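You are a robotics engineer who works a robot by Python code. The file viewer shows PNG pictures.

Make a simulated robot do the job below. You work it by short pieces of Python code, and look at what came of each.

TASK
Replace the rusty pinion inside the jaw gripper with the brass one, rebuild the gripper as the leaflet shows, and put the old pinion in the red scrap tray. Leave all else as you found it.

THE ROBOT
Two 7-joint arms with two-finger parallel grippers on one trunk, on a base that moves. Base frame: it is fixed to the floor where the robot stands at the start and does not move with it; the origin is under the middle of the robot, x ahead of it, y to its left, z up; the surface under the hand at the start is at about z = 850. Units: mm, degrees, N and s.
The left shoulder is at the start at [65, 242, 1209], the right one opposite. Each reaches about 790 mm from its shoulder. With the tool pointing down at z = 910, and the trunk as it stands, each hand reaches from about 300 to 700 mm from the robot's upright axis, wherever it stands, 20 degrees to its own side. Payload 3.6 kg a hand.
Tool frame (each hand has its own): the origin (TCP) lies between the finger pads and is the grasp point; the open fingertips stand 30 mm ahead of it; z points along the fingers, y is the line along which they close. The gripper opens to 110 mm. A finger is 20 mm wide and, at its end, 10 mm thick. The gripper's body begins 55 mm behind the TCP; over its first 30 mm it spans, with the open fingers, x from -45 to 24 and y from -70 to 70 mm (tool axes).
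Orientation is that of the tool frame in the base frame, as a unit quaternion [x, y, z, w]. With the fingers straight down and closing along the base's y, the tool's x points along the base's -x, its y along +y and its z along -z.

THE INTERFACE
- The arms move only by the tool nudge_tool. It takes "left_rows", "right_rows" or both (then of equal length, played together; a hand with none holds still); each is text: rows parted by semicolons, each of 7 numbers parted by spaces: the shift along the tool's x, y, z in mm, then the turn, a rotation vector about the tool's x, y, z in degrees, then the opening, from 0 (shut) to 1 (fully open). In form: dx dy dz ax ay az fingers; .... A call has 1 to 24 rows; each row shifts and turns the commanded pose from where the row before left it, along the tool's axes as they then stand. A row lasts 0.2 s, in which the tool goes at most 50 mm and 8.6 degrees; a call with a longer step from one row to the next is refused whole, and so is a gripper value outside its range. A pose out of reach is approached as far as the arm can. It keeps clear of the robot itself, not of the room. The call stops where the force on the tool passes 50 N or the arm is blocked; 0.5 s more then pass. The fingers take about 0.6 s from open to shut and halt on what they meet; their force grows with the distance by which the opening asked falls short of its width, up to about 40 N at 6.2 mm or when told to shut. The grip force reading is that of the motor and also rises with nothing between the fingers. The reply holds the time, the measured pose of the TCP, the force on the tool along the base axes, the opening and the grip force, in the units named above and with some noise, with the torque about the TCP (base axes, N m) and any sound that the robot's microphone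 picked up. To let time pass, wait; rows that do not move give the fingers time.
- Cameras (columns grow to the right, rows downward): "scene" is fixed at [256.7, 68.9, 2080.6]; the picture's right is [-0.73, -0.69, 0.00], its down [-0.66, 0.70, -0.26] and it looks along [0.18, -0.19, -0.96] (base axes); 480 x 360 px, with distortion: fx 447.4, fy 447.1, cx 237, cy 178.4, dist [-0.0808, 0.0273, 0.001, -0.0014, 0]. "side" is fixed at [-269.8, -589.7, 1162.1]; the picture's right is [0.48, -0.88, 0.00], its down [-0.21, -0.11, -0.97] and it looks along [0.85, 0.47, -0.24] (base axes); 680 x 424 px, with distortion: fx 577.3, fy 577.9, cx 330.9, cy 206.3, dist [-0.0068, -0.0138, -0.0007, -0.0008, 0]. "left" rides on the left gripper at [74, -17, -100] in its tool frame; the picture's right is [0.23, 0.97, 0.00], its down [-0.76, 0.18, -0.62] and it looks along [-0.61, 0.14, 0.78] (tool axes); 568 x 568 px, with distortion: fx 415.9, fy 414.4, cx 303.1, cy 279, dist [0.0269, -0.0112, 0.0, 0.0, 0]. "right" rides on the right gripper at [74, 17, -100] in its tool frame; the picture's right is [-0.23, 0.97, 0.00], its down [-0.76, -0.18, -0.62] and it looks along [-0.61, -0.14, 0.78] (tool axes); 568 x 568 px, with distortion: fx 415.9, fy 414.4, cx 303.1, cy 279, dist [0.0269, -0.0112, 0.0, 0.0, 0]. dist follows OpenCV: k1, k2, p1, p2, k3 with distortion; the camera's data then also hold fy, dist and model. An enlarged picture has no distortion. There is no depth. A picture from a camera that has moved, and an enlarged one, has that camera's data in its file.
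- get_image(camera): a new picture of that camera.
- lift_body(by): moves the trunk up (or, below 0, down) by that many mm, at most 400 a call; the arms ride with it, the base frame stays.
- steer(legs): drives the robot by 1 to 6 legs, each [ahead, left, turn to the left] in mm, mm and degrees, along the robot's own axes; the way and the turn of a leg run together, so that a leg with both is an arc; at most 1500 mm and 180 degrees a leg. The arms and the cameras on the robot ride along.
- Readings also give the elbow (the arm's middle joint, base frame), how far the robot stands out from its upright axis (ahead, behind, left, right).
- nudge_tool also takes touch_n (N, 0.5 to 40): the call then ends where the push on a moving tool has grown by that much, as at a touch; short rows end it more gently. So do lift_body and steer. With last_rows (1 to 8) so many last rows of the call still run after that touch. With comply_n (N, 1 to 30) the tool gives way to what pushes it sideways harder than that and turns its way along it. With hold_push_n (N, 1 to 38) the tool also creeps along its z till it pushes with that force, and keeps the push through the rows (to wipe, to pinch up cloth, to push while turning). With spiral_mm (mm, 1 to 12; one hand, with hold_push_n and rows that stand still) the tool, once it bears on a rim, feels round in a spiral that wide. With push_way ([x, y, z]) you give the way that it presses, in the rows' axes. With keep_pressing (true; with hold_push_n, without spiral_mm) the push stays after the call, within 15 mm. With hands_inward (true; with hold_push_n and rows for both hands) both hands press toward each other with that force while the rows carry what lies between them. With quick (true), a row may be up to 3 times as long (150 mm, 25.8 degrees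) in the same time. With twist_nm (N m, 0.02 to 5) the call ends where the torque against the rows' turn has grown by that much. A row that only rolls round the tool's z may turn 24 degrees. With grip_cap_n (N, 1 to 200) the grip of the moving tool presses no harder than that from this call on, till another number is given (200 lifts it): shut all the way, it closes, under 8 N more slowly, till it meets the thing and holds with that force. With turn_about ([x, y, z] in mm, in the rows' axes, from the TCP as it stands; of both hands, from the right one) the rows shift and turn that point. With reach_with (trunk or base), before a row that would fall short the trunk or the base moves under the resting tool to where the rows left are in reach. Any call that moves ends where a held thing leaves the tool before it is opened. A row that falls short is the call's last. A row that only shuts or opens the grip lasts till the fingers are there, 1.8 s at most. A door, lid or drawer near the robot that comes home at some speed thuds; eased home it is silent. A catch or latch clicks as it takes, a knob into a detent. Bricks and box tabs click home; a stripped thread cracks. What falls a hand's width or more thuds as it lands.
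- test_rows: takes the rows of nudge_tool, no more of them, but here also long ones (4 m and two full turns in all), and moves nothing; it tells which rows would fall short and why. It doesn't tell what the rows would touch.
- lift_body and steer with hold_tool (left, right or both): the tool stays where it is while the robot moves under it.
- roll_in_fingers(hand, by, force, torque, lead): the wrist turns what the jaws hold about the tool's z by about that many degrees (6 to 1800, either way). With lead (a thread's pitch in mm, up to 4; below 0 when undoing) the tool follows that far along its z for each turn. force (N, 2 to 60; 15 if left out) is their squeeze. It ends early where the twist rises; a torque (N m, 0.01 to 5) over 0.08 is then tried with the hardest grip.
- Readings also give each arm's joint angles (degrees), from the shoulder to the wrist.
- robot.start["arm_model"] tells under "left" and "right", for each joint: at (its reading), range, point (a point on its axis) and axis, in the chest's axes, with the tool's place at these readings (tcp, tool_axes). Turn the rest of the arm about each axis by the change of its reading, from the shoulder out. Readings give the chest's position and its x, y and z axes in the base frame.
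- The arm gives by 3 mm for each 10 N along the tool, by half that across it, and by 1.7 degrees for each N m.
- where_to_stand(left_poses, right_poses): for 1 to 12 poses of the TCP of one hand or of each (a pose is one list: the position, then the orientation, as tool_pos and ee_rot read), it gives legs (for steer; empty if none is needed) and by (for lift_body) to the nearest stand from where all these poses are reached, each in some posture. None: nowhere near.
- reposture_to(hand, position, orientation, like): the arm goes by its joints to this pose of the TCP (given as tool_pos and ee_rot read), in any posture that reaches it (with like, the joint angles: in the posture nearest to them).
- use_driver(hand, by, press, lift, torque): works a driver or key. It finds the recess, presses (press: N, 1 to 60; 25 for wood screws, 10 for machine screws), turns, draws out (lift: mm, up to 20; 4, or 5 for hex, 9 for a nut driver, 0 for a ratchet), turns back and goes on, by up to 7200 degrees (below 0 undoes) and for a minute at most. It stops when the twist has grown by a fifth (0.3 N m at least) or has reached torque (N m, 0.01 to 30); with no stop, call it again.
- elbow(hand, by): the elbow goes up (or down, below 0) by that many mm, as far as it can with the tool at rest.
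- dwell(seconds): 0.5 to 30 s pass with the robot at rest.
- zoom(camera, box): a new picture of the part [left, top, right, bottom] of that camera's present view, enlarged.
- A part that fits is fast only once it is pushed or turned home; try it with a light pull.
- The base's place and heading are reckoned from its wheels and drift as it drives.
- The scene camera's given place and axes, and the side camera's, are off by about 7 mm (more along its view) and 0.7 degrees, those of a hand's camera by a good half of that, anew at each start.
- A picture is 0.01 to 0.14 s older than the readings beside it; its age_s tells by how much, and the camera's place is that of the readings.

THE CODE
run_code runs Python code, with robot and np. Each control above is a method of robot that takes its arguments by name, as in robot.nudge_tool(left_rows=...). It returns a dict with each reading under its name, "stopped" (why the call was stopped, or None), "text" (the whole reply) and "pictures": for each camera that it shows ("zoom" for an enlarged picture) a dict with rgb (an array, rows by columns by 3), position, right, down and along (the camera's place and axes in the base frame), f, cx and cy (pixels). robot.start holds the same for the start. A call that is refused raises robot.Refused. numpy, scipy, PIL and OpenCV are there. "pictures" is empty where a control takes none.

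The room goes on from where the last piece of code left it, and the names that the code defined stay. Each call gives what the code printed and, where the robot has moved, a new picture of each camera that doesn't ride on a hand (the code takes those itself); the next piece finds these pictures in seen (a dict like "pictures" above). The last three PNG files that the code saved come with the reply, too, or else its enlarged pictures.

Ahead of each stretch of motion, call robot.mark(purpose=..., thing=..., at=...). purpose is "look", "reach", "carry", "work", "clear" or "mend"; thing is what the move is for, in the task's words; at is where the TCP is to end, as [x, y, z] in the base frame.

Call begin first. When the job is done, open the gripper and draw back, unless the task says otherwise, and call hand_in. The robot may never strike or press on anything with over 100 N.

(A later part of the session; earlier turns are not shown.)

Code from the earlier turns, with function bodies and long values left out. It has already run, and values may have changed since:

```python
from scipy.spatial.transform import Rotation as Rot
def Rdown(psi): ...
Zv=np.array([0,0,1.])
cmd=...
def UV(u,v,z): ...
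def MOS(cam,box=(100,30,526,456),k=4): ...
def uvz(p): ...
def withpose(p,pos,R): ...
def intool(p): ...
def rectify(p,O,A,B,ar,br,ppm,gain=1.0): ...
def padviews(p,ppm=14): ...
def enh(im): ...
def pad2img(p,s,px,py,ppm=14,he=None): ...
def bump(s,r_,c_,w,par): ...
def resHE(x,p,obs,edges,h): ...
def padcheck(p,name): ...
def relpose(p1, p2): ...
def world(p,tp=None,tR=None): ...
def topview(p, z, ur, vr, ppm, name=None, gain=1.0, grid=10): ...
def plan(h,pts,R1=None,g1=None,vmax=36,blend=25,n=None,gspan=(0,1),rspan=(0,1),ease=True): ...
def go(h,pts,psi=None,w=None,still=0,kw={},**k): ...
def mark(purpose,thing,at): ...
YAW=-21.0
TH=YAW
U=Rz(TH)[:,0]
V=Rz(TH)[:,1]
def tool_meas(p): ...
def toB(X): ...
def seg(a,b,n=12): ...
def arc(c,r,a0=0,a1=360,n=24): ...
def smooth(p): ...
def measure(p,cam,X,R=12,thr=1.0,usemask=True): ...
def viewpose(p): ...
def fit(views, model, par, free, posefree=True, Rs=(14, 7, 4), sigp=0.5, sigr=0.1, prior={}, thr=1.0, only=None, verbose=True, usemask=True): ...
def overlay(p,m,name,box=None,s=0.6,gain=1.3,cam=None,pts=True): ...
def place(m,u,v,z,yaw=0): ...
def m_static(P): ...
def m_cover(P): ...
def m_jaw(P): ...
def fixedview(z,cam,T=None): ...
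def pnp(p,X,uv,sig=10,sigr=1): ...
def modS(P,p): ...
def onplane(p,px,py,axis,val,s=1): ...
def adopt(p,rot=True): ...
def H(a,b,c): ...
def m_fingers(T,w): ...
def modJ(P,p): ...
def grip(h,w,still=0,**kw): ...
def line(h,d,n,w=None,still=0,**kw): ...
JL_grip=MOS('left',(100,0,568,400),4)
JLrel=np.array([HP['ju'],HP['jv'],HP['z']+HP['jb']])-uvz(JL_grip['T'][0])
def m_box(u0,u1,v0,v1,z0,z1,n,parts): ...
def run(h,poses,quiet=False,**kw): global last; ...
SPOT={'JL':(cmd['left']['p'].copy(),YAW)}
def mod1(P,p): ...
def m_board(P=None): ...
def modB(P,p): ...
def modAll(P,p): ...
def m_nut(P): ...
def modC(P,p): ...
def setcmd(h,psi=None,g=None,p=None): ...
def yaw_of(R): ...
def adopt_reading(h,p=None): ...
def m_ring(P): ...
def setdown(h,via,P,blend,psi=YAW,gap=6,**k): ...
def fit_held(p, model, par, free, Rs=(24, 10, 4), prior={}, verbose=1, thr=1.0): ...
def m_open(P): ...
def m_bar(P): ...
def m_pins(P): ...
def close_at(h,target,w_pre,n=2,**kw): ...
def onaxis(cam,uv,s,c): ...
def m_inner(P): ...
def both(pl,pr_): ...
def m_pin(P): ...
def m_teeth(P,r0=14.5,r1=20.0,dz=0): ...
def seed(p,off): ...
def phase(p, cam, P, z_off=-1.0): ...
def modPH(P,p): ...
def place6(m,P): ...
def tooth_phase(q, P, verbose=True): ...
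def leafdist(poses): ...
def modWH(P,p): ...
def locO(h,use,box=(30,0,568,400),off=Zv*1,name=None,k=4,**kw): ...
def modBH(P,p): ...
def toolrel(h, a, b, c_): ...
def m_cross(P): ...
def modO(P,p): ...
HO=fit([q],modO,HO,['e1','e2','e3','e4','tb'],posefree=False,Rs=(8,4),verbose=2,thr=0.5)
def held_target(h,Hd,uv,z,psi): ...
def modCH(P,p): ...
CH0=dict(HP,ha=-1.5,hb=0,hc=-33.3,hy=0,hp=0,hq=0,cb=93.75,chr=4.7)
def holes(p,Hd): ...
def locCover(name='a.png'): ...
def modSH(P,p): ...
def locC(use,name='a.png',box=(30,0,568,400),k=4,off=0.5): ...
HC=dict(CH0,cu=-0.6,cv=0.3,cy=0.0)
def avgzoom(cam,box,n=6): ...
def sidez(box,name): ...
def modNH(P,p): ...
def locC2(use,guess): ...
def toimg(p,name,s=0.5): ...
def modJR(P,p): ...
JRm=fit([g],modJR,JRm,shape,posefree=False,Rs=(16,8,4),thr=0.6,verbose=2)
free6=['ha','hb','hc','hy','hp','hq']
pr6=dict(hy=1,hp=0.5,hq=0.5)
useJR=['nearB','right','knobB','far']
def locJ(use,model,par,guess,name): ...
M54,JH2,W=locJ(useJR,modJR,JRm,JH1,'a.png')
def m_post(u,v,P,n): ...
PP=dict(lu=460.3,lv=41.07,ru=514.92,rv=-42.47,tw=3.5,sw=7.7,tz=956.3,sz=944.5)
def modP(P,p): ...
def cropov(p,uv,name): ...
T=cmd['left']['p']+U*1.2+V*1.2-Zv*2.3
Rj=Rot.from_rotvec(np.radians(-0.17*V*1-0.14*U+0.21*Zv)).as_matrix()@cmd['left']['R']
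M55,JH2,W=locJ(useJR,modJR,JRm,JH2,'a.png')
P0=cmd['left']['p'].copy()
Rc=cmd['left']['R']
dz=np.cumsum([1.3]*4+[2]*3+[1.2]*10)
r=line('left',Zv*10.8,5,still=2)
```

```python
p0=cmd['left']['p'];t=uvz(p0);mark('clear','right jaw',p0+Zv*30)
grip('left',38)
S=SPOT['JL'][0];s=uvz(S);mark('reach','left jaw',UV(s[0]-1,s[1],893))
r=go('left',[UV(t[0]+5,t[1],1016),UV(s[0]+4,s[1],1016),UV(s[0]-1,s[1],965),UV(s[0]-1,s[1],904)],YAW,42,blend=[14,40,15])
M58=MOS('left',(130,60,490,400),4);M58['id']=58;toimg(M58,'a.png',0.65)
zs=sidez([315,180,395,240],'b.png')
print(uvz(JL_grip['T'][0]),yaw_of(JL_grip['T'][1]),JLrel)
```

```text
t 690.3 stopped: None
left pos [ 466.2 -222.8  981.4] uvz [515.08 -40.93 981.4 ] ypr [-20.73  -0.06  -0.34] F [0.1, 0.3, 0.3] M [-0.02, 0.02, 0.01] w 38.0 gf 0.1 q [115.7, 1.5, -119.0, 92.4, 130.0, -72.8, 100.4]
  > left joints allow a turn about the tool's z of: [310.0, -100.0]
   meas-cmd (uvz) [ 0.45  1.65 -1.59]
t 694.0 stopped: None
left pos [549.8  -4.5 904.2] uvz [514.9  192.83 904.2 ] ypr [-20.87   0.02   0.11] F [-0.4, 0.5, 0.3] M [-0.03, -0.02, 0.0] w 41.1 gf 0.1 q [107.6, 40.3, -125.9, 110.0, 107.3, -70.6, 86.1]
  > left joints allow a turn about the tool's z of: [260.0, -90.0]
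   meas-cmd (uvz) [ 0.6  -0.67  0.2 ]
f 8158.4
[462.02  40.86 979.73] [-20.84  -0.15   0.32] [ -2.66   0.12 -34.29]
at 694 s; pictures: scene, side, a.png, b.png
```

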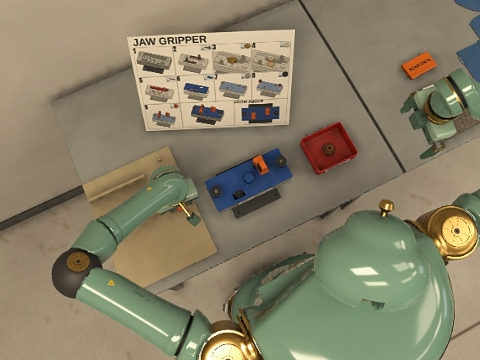

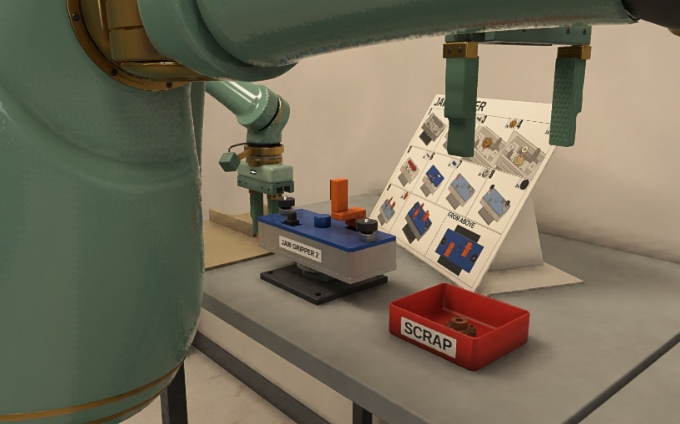

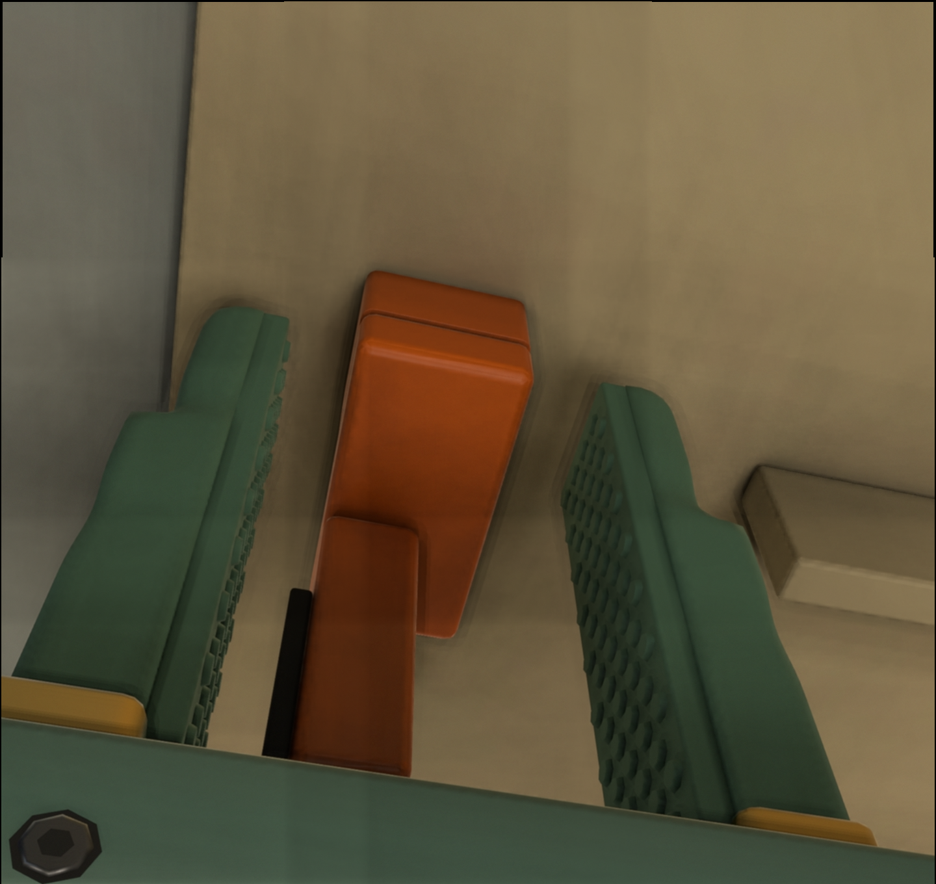

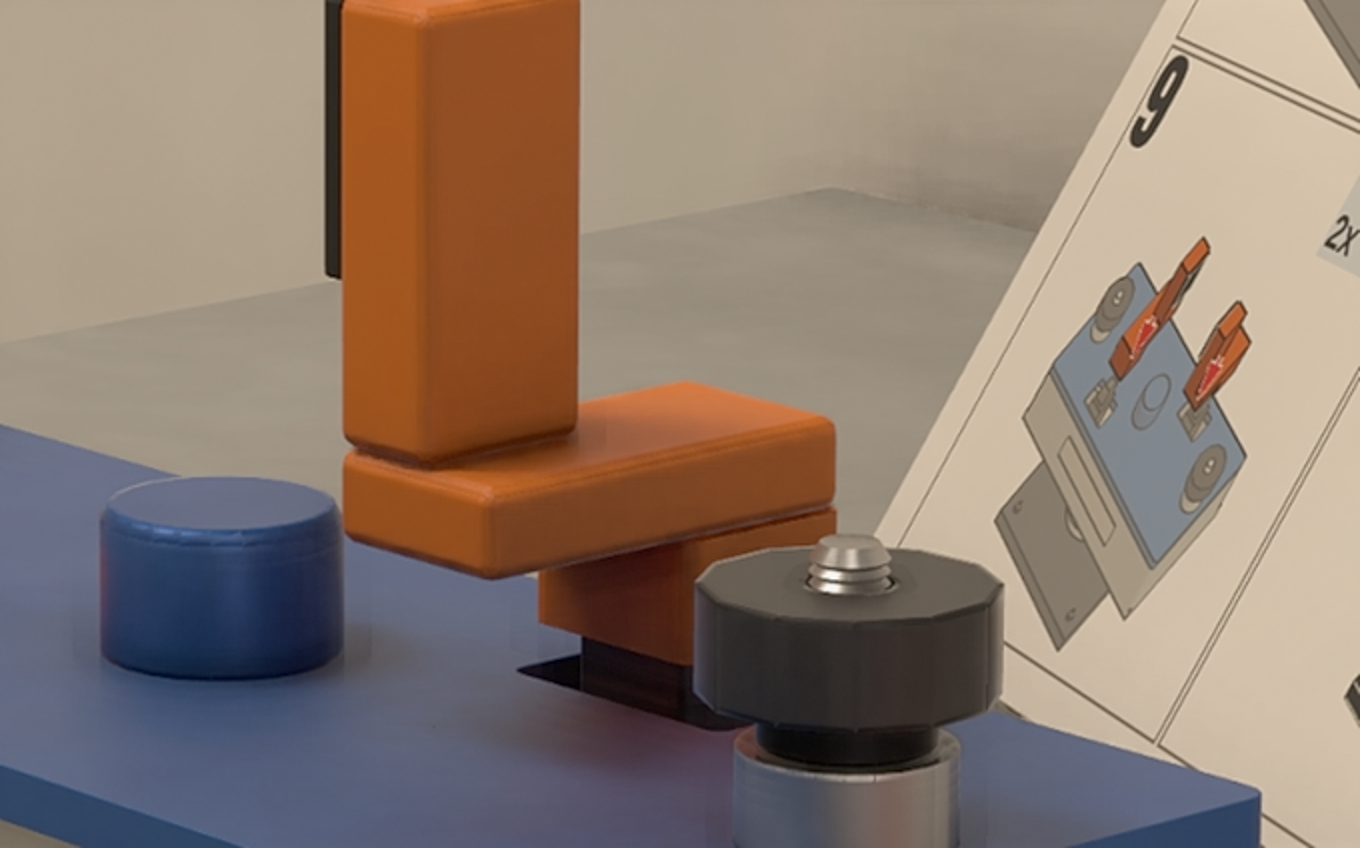

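```python
def modJL(P,p):
    m={};e=-P['jn']
    m['blkN']=seg((e,-9.5,0),(e,9.5,0),14)
    m['vL']=seg((e,P['wl'],2),(e,P['wl'],11),6)
    m['vR']=seg((e,-P['wr'],2),(e,-P['wr'],11),6)
    m['sideL']=seg((13,P['wl2'],P['z2']),(34,P['wl2'],P['z2']),12)
    m['farT']=seg((P['je'],6.5,P['z2']),(P['je'],10,P['z2']),5)
    m['upV']=seg((P['ua'],P['ub'],48),(P['ua'],P['ub'],62),10)
    m['upB']=seg((P['ua2'],-8,P['z2']+0.5),(P['ua2'],0,P['z2']+0.5),8)
    m=place6(m,P);return {k:m[k] for k in P.get('use',m)}
JLm=dict(jn=10.75,wl=11.6,wr=12,wl2=11.7,z2=21.3,je=38.0,ua=17.5,ub=2.0,ua2=17.3,ha=460.6,hb=40.9,hc=944.5,hy=0.08,hp=0,hq=0)
g=dict(JL_grip);g.pop('obs',None);overlay(g,modJL(JLm,g),'a.png',box=[500,500,1300,1500],s=0.9)
JLH=dict(JLm,ha=-1.5,hb=0.6,hc=-47,hy=0)
q=dict(M58);q['T']=(np.zeros(3),Rdown(TH));overlay(q,modJL(JLH,q),'b.png',s=0.65)
```

```text
at 694 s; pictures: a.png, b.png
```

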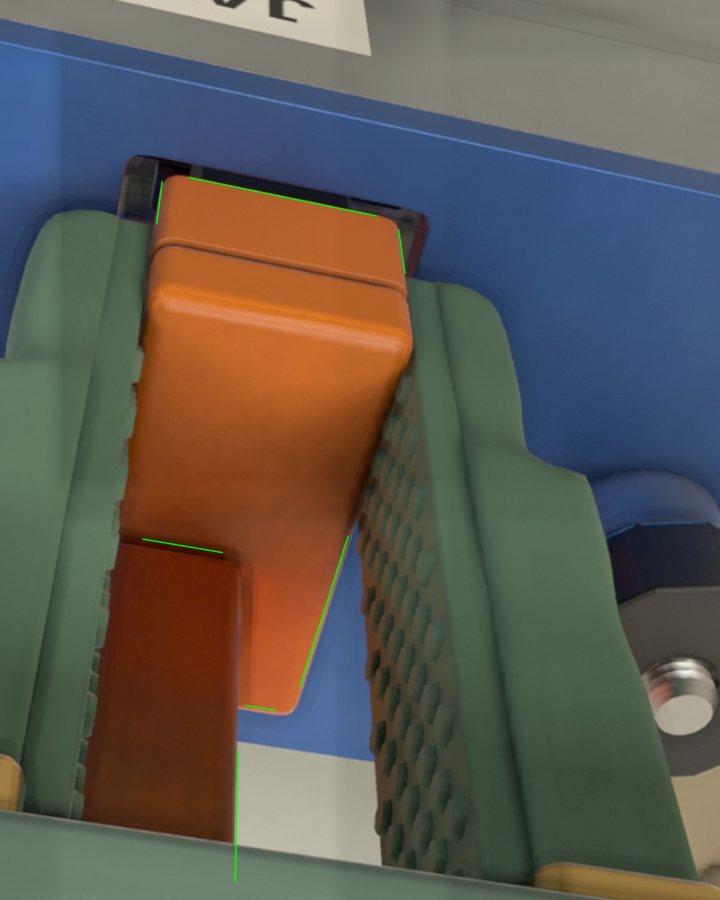

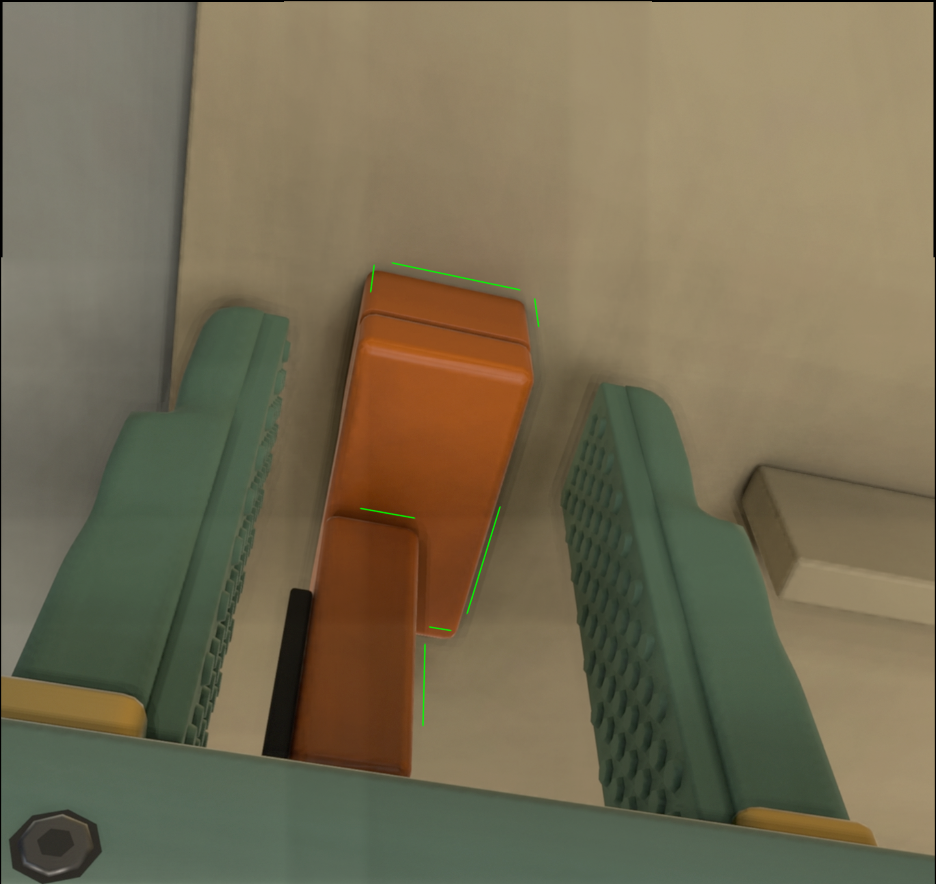

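```python
def modJL(P,p):
    m={};e=-P['jn']
    m['blkN']=seg((e,-9.5,0),(e,9.5,0),14)
    m['vL']=seg((e,P['wl'],2),(e,P['wl'],11),6)
    m['vR']=seg((e,-P['wr'],2),(e,-P['wr'],11),6)
    m['sideL']=seg((15,P['wl2'],P['z2']),(34,P['wl2'],P['z2']),12)
    m['farT']=seg((P['je'],6.8,P['z2']),(P['je'],10,P['z2']),5)
    m['upV']=seg((P['ua'],P['ub'],46),(P['ua'],P['ub'],56),10)
    m=place6(m,P);return {k:m[k] for k in P.get('use',m)}
g=dict(JL_grip);g['use']=['nearB','left','knobB'];print(JL_grip.get('use'))
g['use']=JL_grip.get('use',g['use'])
try: fit([g],modC,dict(CH0,cu=0,cv=0,cy=0),[],Rs=(8,4),verbose=2)
except Exception as e: print(e)
JLm=fit([g],modJL,JLm,['jn','wl','wr','wl2','je','ub'],posefree=False,Rs=(10,6,4),thr=0.6,verbose=2)
overlay(g,modJL(JLm,g),'a.png',box=[500,500,1300,1500],s=0.8)
JLH,q=fit_held(M58,modJL,dict(JLm,ha=0.2,hb=-0.6,hc=-47.3,hy=0),free6,Rs=(14,8,4),prior=pr6,thr=0.6)
overlay(q,modJL(JLH,q),'b.png',s=0.65);print(uvz(tool_meas(M58)[0]))
```

```text
None
view 0 tcp [462.13  40.91 979.54] ypr [-20.85  -0.07   0.37] vs reading [ 0.47  0.83 -0.31] sd [0.09 0.11 0.13] n 57 mad 0.19
     {'nearB': (32, 0.0), 'left': (11, -0.1), 'knobB': (14, 0.8)}
view 0 tcp [462.13  40.91 979.54] ypr [-20.85  -0.07   0.37] vs reading [ 0.47  0.83 -0.31] sd  n 52 mad 0.05
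     {'blkN': (14, 0.0), 'vL': (6, -0.0), 'vR': (5, 0.0), 'sideL': (12, 0.0), 'farT': (5, -0.0), 'upV': (10, 0.0)}
  jn=10.84(0.04), wl=11.56(0.06), wr=12.08(0.07), wl2=12.06(0.04), je=38.56(0.09), ub=1.88(0.04)
held: {'ha': 0.71, 'hb': -0.13, 'hc': -48.33, 'hy': 0.07, 'hp': 0.04, 'hq': 0.24} n 53 mad 0.21
[514.35 192.78 904.82]
at 694 s; pictures: a.png, b.png
```

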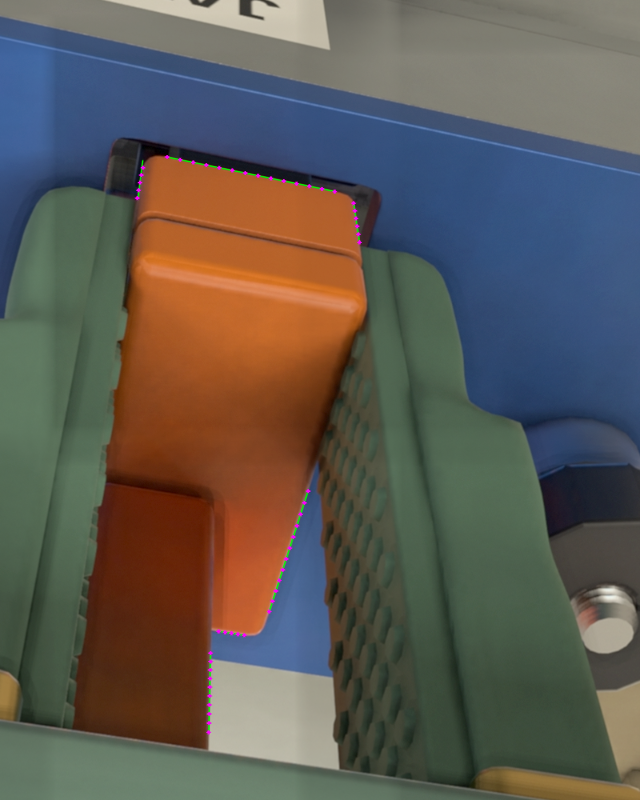

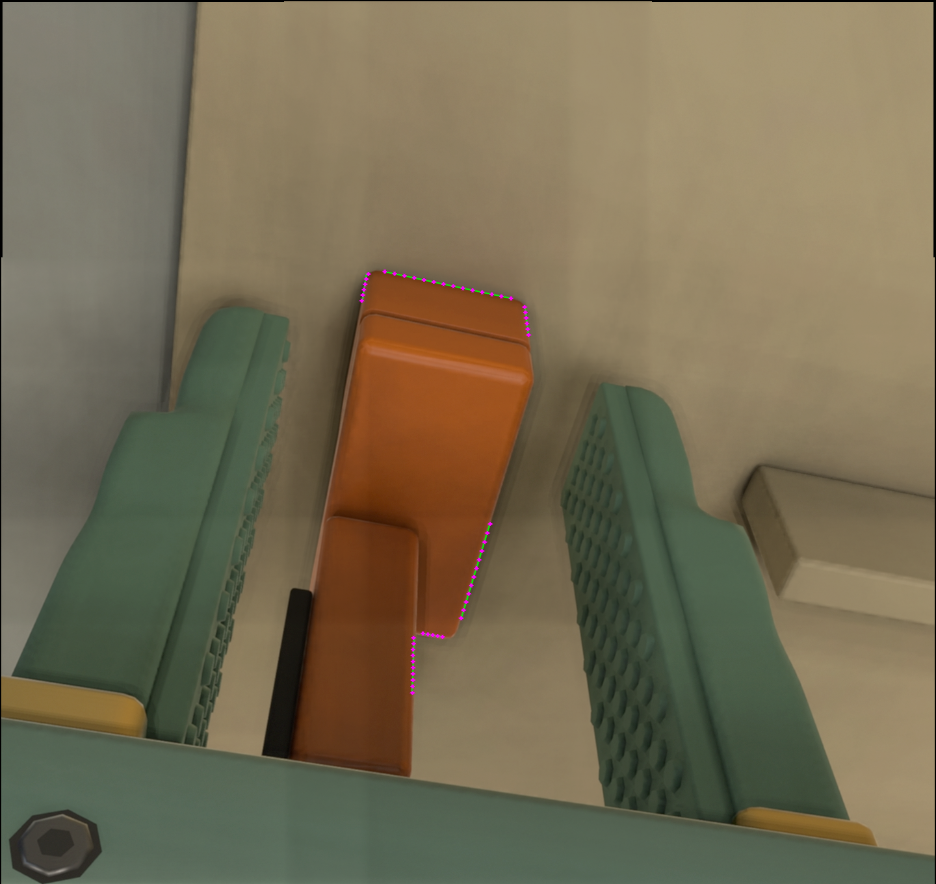

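```python
adopt_reading('left',M58)
T=cmd['left']['p']+toolrel('left',JLH['ha']+0.7,JLH['hb'],JLH['hc']+35.7);print(uvz(T))
psi=yaw_of(cmd['left']['R'])[0]+JLH['hy']
poses=plan('left',[T],Rdown(psi),31/110,n=4,gspan=(0.2,1))
r=run('left',poses+[(T,Rdown(psi),31/110),(T,Rdown(psi),0)],grip_cap_n=200)
M59=MOS('left',(130,60,490,400),4);M59['id']=59
JLH1,q=fit_held(M59,modJL,dict(JLm,ha=-0.7,hb=0,hc=-35.7,hy=0),free6,Rs=(24,10,4),prior=pr6,thr=0.6)
overlay(q,modJL(JLH1,q),'a.png',s=0.65)
```

```text
[515.74 192.68 892.18]
t 695.6 stopped: None
left pos [550.4  -3.8 891.3] uvz [515.2 193.7 891.3] ypr [-20.87   0.11  -0.02] F [0.4, 0.0, 0.8] M [-0.05, -0.01, -0.03] w 22.9 gf 40.3 q [105.7, 39.7, -126.0, 108.5, 105.9, -69.5, 85.5]
  > left joints allow a turn about the tool's z of: [260.0, -90.0]
   meas-cmd (uvz) [-0.54  1.02 -0.88]
held: {'ha': -0.97, 'hb': -0.06, 'hc': -35.04, 'hy': -0.4, 'hp': 0.1, 'hq': 0.05} n 50 mad 0.20
at 696 s; pictures: scene, side, a.png
```

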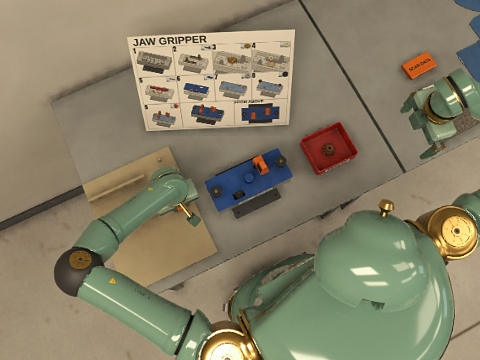

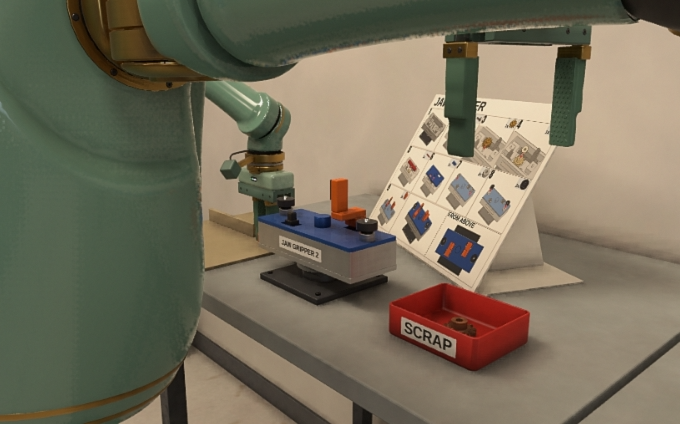

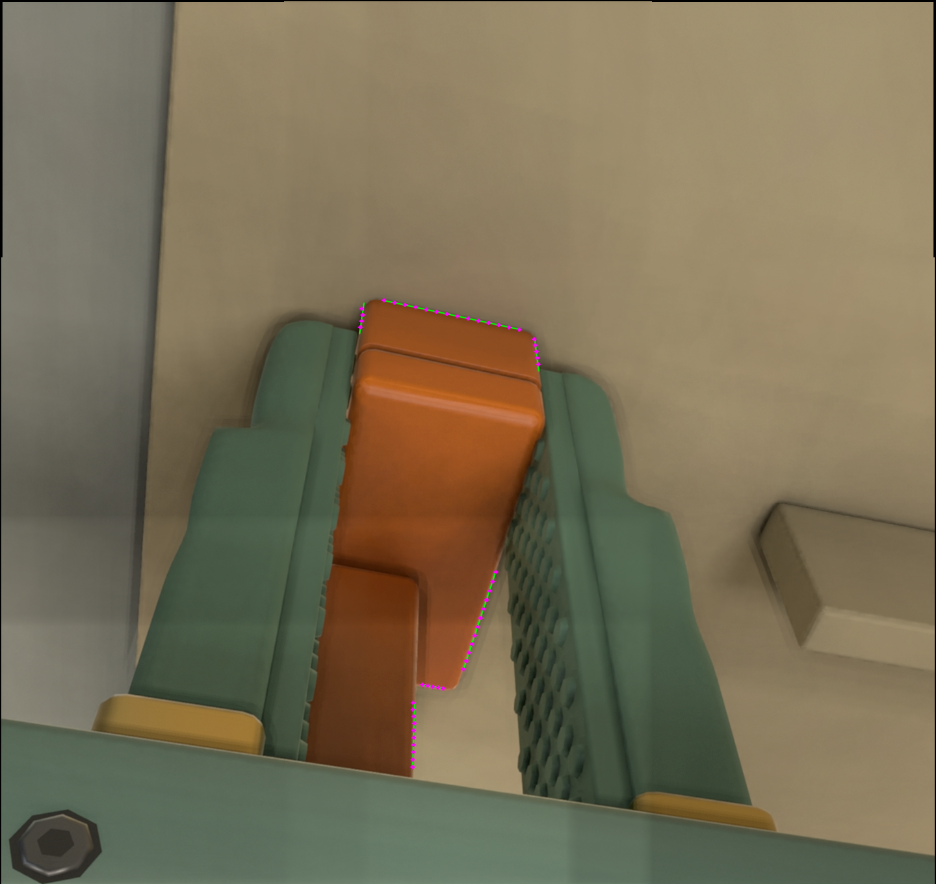

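```python
adopt_reading('left',M59);s=uvz(cmd['left']['p'])
psiJ=YAW+0.08+0.25
Th=held_target('left',JLH1,(460.7,40.6),996,psiJ)
mark('carry','left jaw',Th-Zv*16.5)
r=go('left',[UV(s[0],s[1],1017),Th+Zv*21,Th],psiJ,blend=[40,16])
useJL=['nearB','left','knobB','wN1']
M60,JLH2,W=locJ(useJL,modJL,JLm,JLH1,'a.png')
zs=sidez([268,191,316,221],'b.png')
```

```text
t 698.5 stopped: None
left pos [ 442.9 -128.8  994.9] uvz [459.64  38.48 994.9 ] ypr [-20.73  -0.13  -0.09] F [0.0, -0.4, -0.4] M [0.0, -0.02, -0.01] w 22.9 gf 39.6 q [119.8, 17.6, -118.6, 116.2, 121.9, -73.2, 109.5]
  > left joints allow a turn about the tool's z of: [330.0, -100.0]
   meas-cmd (uvz) [-2.03 -2.19 -1.1 ]
view 0 tcp [461.34  39.21 995.1 ] ypr [-20.87  -0.15  -0.05] vs reading [ 1.46  0.11 -0.17] sd [0.12 0.14 0.18] n 77 mad 0.12
     {'nearB': (40, -0.1), 'left': (14, 0.1), 'knobB': (11, 0.0), 'wN1': (12, 0.7)}
held: {'ha': -1.13, 'hb': -0.13, 'hc': -34.68, 'hy': -0.54, 'hp': 0.05, 'hq': -0.11} n 51 mad 0.10
jaw - mounted: {'ha': -0.32, 'hb': -1.86, 'hc': 15.94, 'hy': -0.48, 'hp': -0.07, 'hq': -0.16}
f 16294.2
at 698 s; pictures: scene, side, a.png, b.png
```

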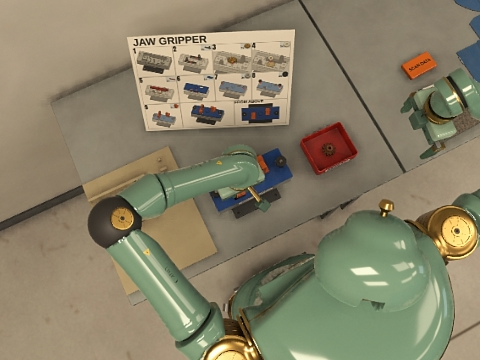

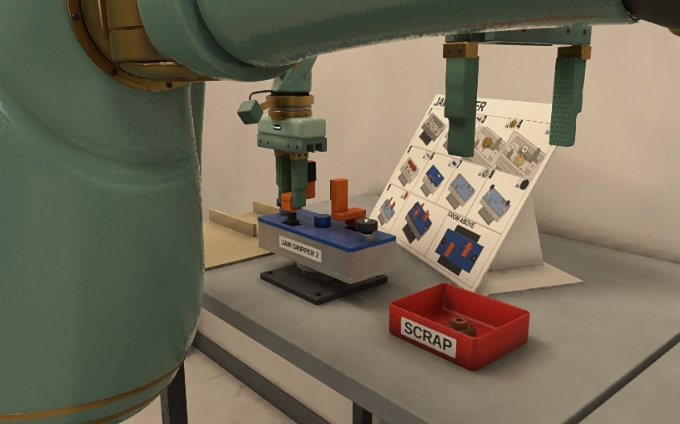

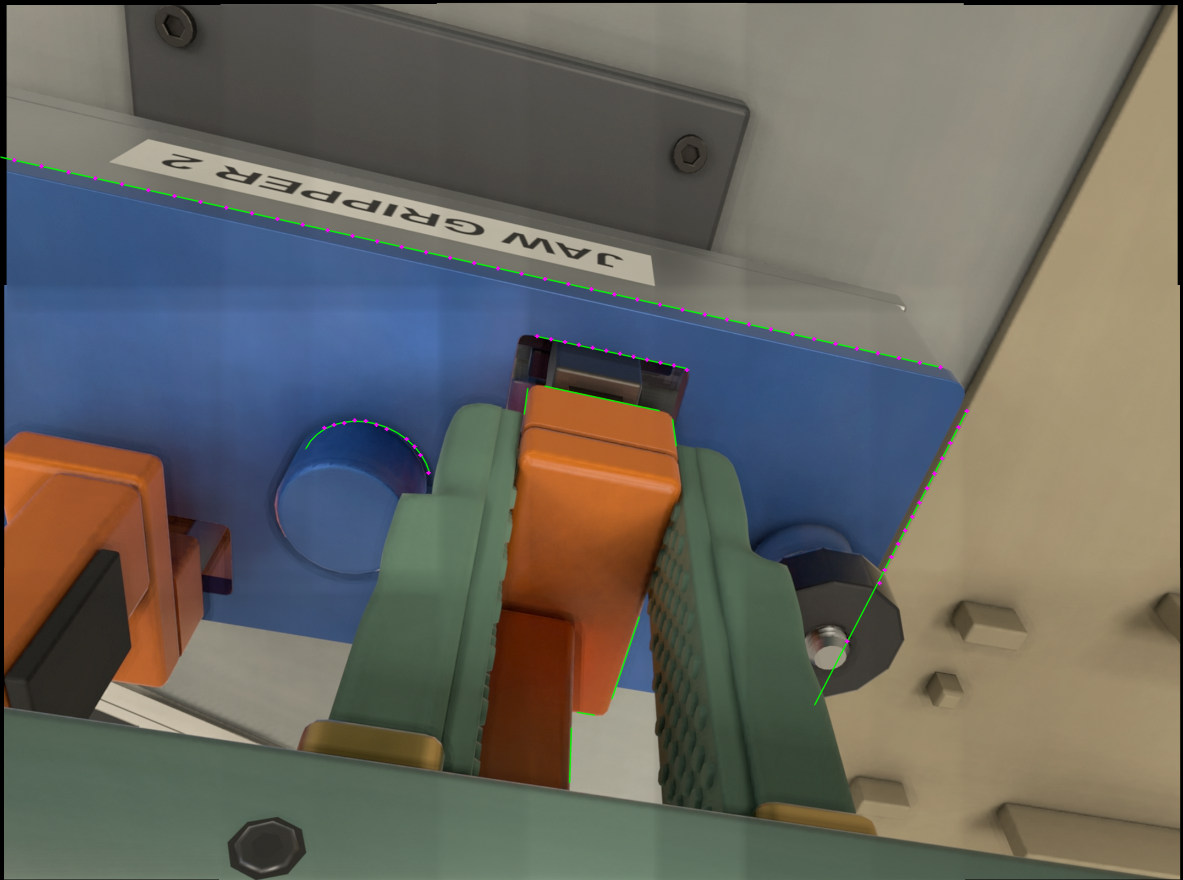

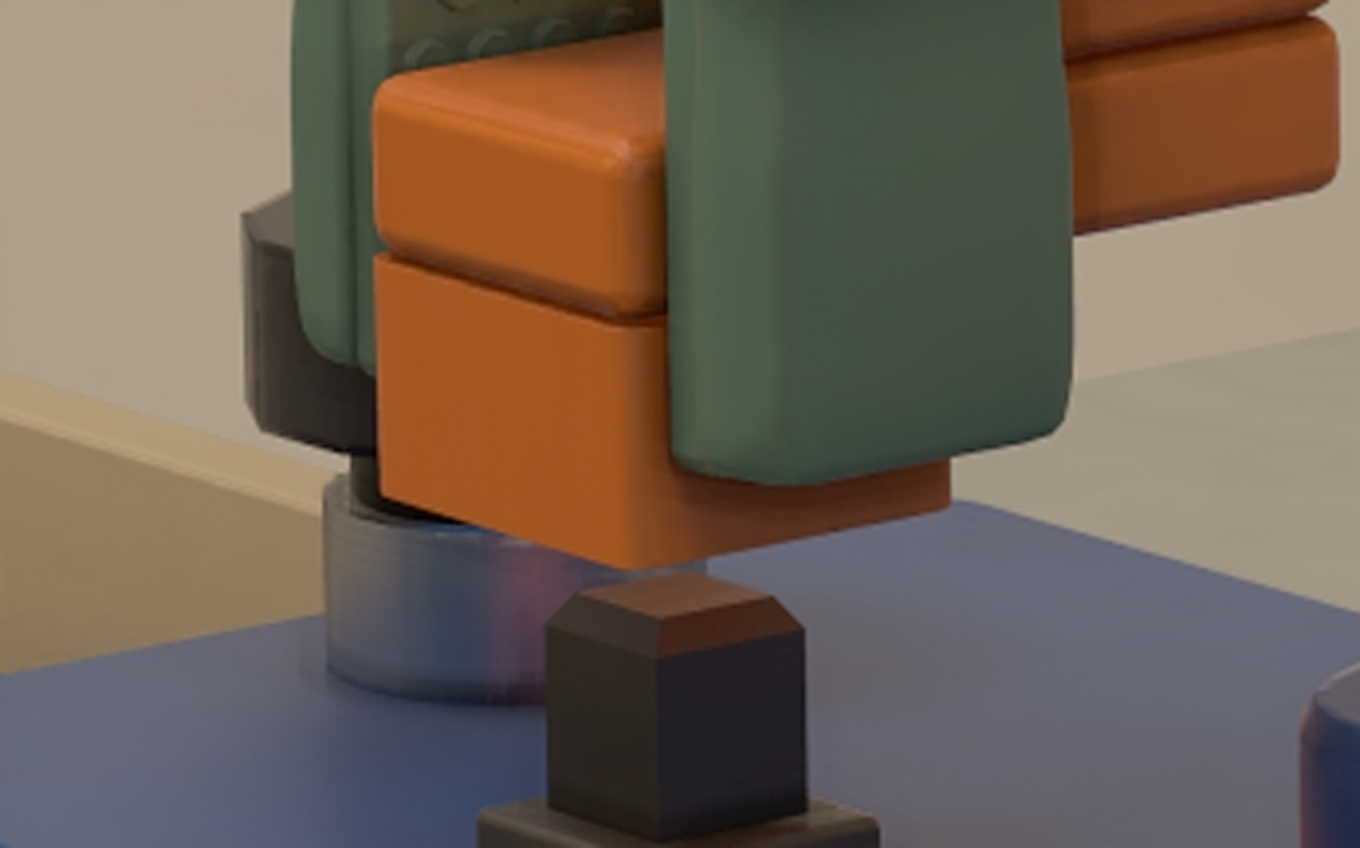

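```python
def modCL(P,p):
    m=modC(HC,dict(use=['nearB','knobB','wN1']));m.update(modO(HO,dict(use=['labT','labB','labL','labR'])));return m
def locJL(p,guess,name):
    best=None;t,R=tool_meas(p)
    for du,dv,dz in((0,0,0.3),(1,0,0),(1.2,1,-0.3),(0,1,0)):
        p['T']=(t+U*du+V*dv+Zv*dz,R);fit([p],modCL,{},[],Rs=(20,10,4),verbose=0);n=p['obs'][3].sum()
        if best is None or n>best[0]: best=(n,p['T'])
    p['T']=best[1];fit([p],modCL,{},[],Rs=(6,4),verbose=2)
    Hd,q=fit_held(p,modJL,guess,free6,Rs=(14,8,4),prior=pr6,thr=0.6)
    t,R=p['T'];x=uvz(t-R[:,0]*Hd['ha']+R[:,1]*Hd['hb']-R[:,2]*Hd['hc'])
    g=dict(p);W=fit([g],modJL,dict(JLm,ha=x[0],hb=x[1],hc=x[2],hy=0.08,hp=0,hq=0),free6,posefree=False,Rs=(10,6,4),prior=pr6,thr=0.6,verbose=0)
    print('jaw - mounted:',{k:round(float(W[k]-JLm[k]),2) for k in free6})
    overlay(p,{**modCL({},p),**modJL(W,g),**m_post(460.6,40.9,PP,'l')},name,box=[500,300,1500,1000],s=1.1);return Hd,W
JLH2,W=locJL(M60,JLH2,'a.png')
```

```text
view 0 tcp [461.28  40.23 996.05] ypr [-20.88   0.2    0.04] vs reading [1.41 1.13 0.78] sd [0.12 0.12 0.18] n 128 mad 0.79
     {'nearB': (40, 0.7), 'knobB': (16, -0.2), 'wN1': (12, 0.7), 'labT': (24, -1.5), 'labB': (24, -0.6), 'labL': (6, 0.3), 'labR': (6, -0.2)}
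held: {'ha': -1.14, 'hb': -0.13, 'hc': -34.67, 'hy': -0.54, 'hp': 0.05, 'hq': -0.12} n 51 mad 0.11
jaw - mounted: {'ha': -0.49, 'hb': -0.76, 'hc': 16.74, 'hy': -0.48, 'hp': 0.06, 'hq': -0.02}
at 698 s; pictures: a.png
```

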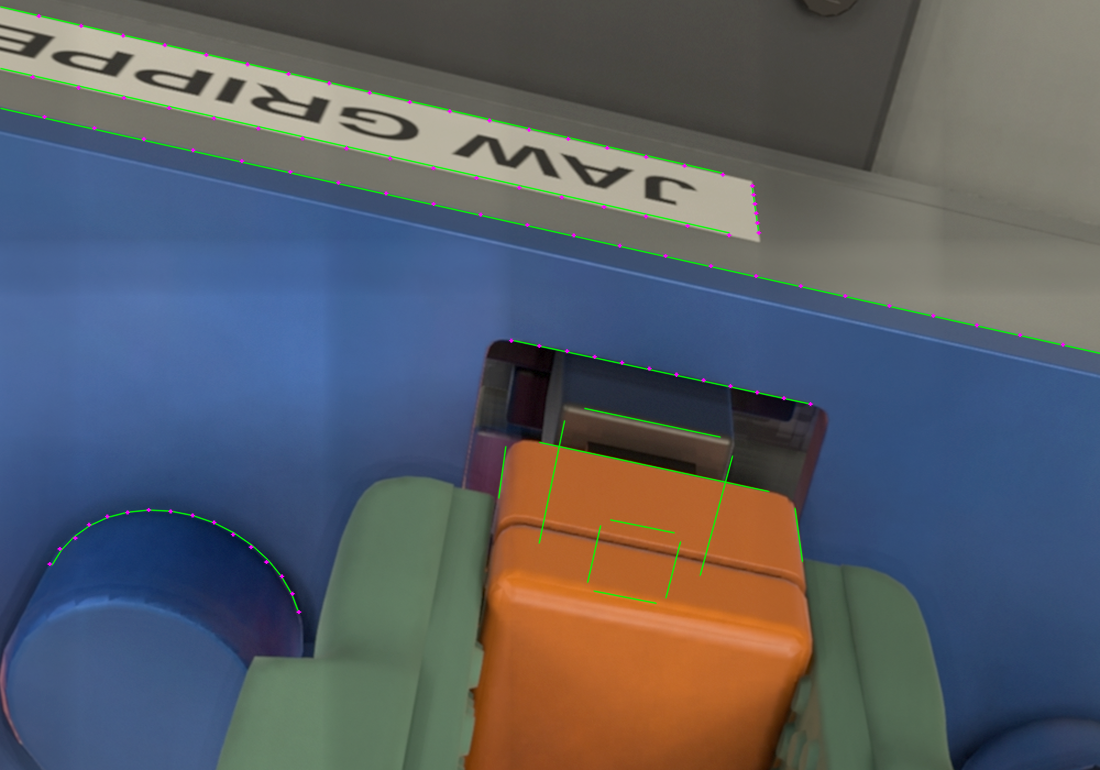

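```python
adopt(M60,rot=False)
P0=cmd['left']['p']+U*0.8+V*0.55;Rc=Rot.from_euler('z',0.35,degrees=True).as_matrix()@cmd['left']['R']
mark('work','left jaw',P0-Zv*16.5)
dz=np.cumsum([0.9]+[1.3]*5+[2]*3+[1.2]*9);print(dz[-1])
r=run('left',[(P0-Zv*d,Rc,0) for d in dz],touch_n=28)
M61=MOS('left',(30,0,568,400),4);M61['id']=61
JLH3,W=locJL(M61,JLH2,'a.png')
zs=sidez([268,195,316,225],'b.png')
```

```text
24.199999999999992
t 702.2 stopped: None
left pos [ 446.3 -126.4  977.9] uvz [461.95  41.94 977.9 ] ypr [-20.39   0.11  -0.02] F [1.0, 4.2, 18.3] M [0.07, 0.2, -0.05] w 22.9 gf 40.1 q [117.5, 17.2, -119.8, 115.2, 119.2, -71.9, 109.6]
  > left joints allow a turn about the tool's z of: [320.0, -90.0]
  > heard: snap
   meas-cmd (uvz) [-0.13  1.16  6.05]
view 0 tcp [462.89  41.41 978.8 ] ypr [-20.48   0.42  -0.01] vs reading [0.73 0.1  0.07] sd [0.1  0.1  0.17] n 123 mad 0.74
     {'nearB': (37, 0.7), 'knobB': (14, 0.4), 'wN1': (12, 0.6), 'labT': (24, -1.5), 'labB': (24, -0.4), 'labL': (6, 0.6), 'labR': (6, -0.1)}
held: {'ha': -1.23, 'hb': -0.17, 'hc': -34.42, 'hy': -0.53, 'hp': -0.15, 'hq': -0.12} n 51 mad 0.09
jaw - mounted: {'ha': 0.93, 'hb': 0.35, 'hc': -0.34, 'hy': -0.07, 'hp': -0.06, 'hq': -0.06}
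f 16294.2
at 702 s; pictures: scene, side, a.png, b.png
```

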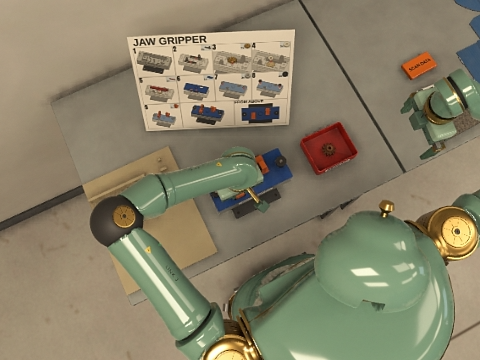

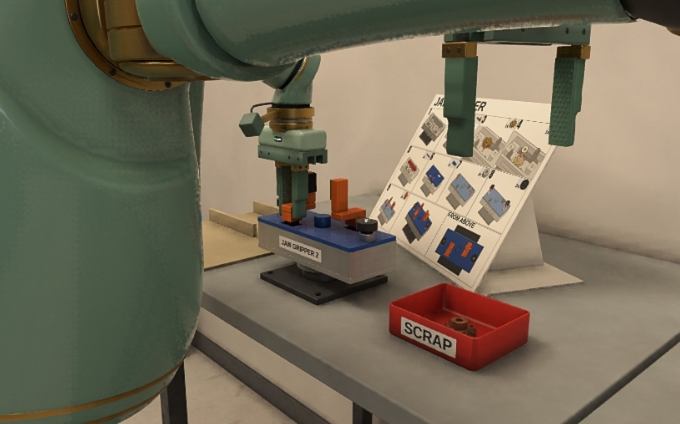

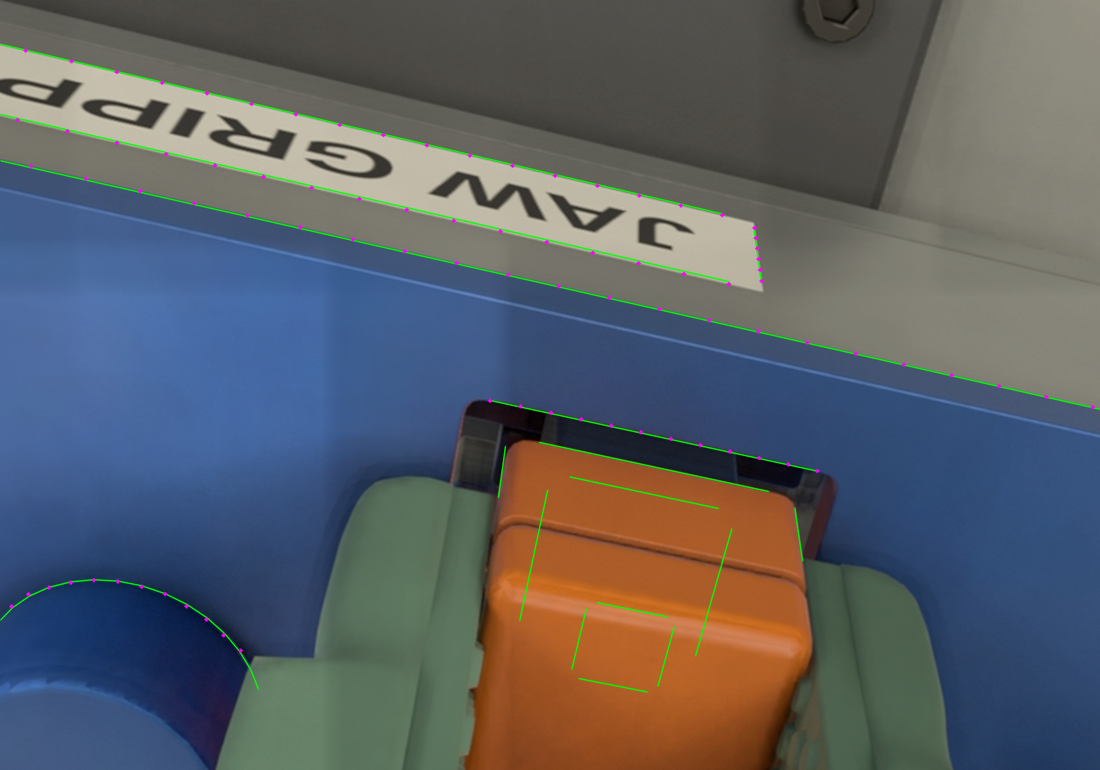

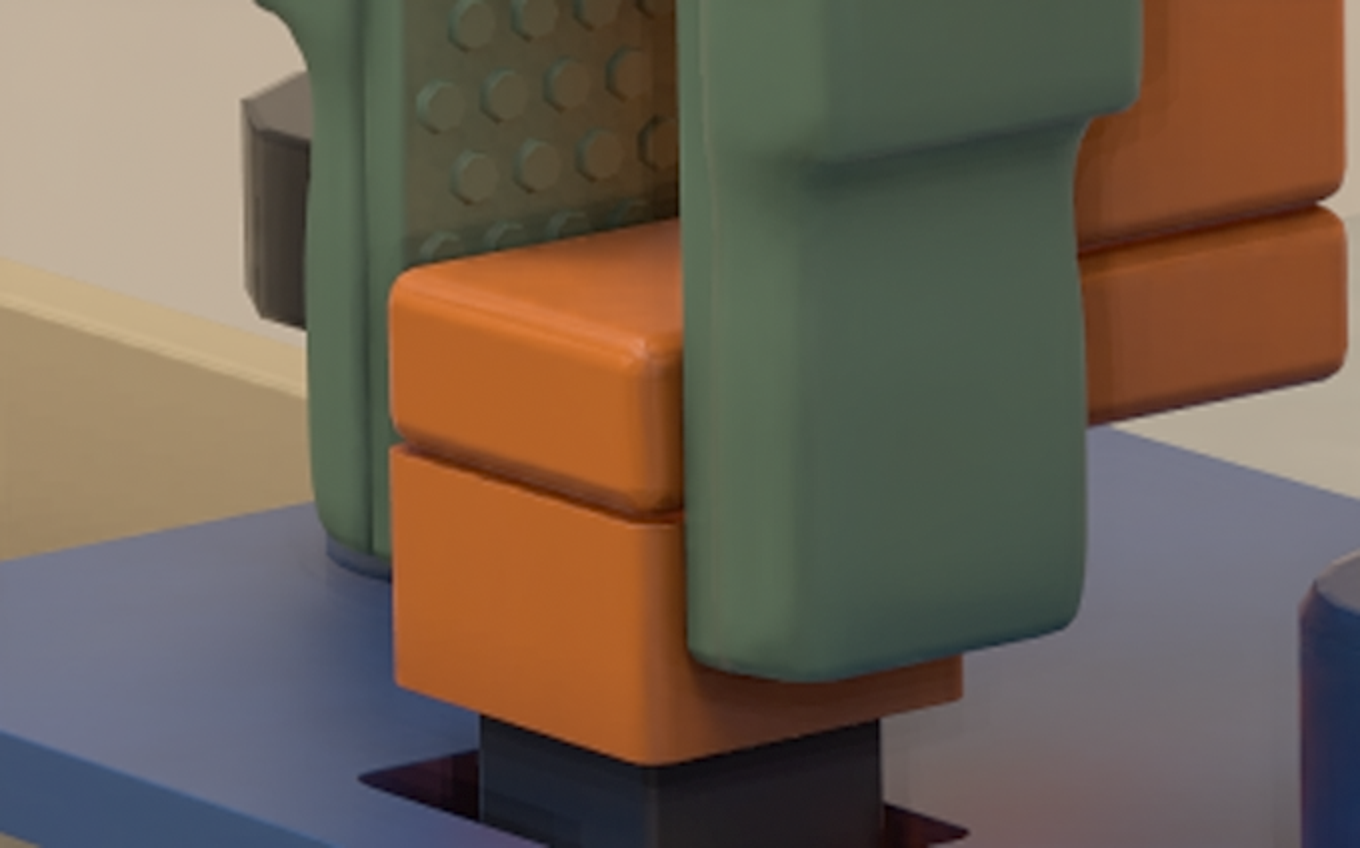

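```python
r=line('left',Zv*9.4+V*0.4,5,still=2)
print(r['left_mean force'],r.get('heard'))
M62=MOS('left',(30,0,568,400),4);M62['id']=62
JLH3,W=locJL(M62,JLH3,'a.png')
```

```text
t 704.0 stopped: None
left pos [ 446.5 -126.   982.4] uvz [462.    42.38 982.4 ] ypr [-20.39  -0.25  -0.07] F [-0.3, 0.1, 0.0] M [0.02, 0.01, 0.01] w 22.9 gf 40.2 q [118.2, 17.5, -119.7, 115.8, 119.3, -72.0, 110.0]
  > left joints allow a turn about the tool's z of: [320.0, -90.0]
  > heard: pop
   meas-cmd (uvz) [-0.09  1.2   1.15]
[-1.46, 0.32, -4.96] pop
view 0 tcp [463.16  42.21 982.42] ypr [-20.38   0.05  -0.04] vs reading [ 1.27 -0.56 -0.03] sd [0.1  0.11 0.17] n 125 mad 0.82
     {'nearB': (38, 0.7), 'knobB': (15, 0.2), 'wN1': (12, 0.6), 'labT': (24, -1.6), 'labB': (24, -0.5), 'labL': (6, 0.6), 'labR': (6, -0.3)}
held: {'ha': -1.43, 'hb': -0.28, 'hc': -33.92, 'hy': -0.7, 'hp': -0.5, 'hq': -0.19} n 52 mad 0.18
jaw - mounted: {'ha': 1.08, 'hb': 0.99, 'hc': 4.03, 'hy': -0.16, 'hp': -0.41, 'hq': -0.24}
at 704 s; pictures: scene, side, a.png
```

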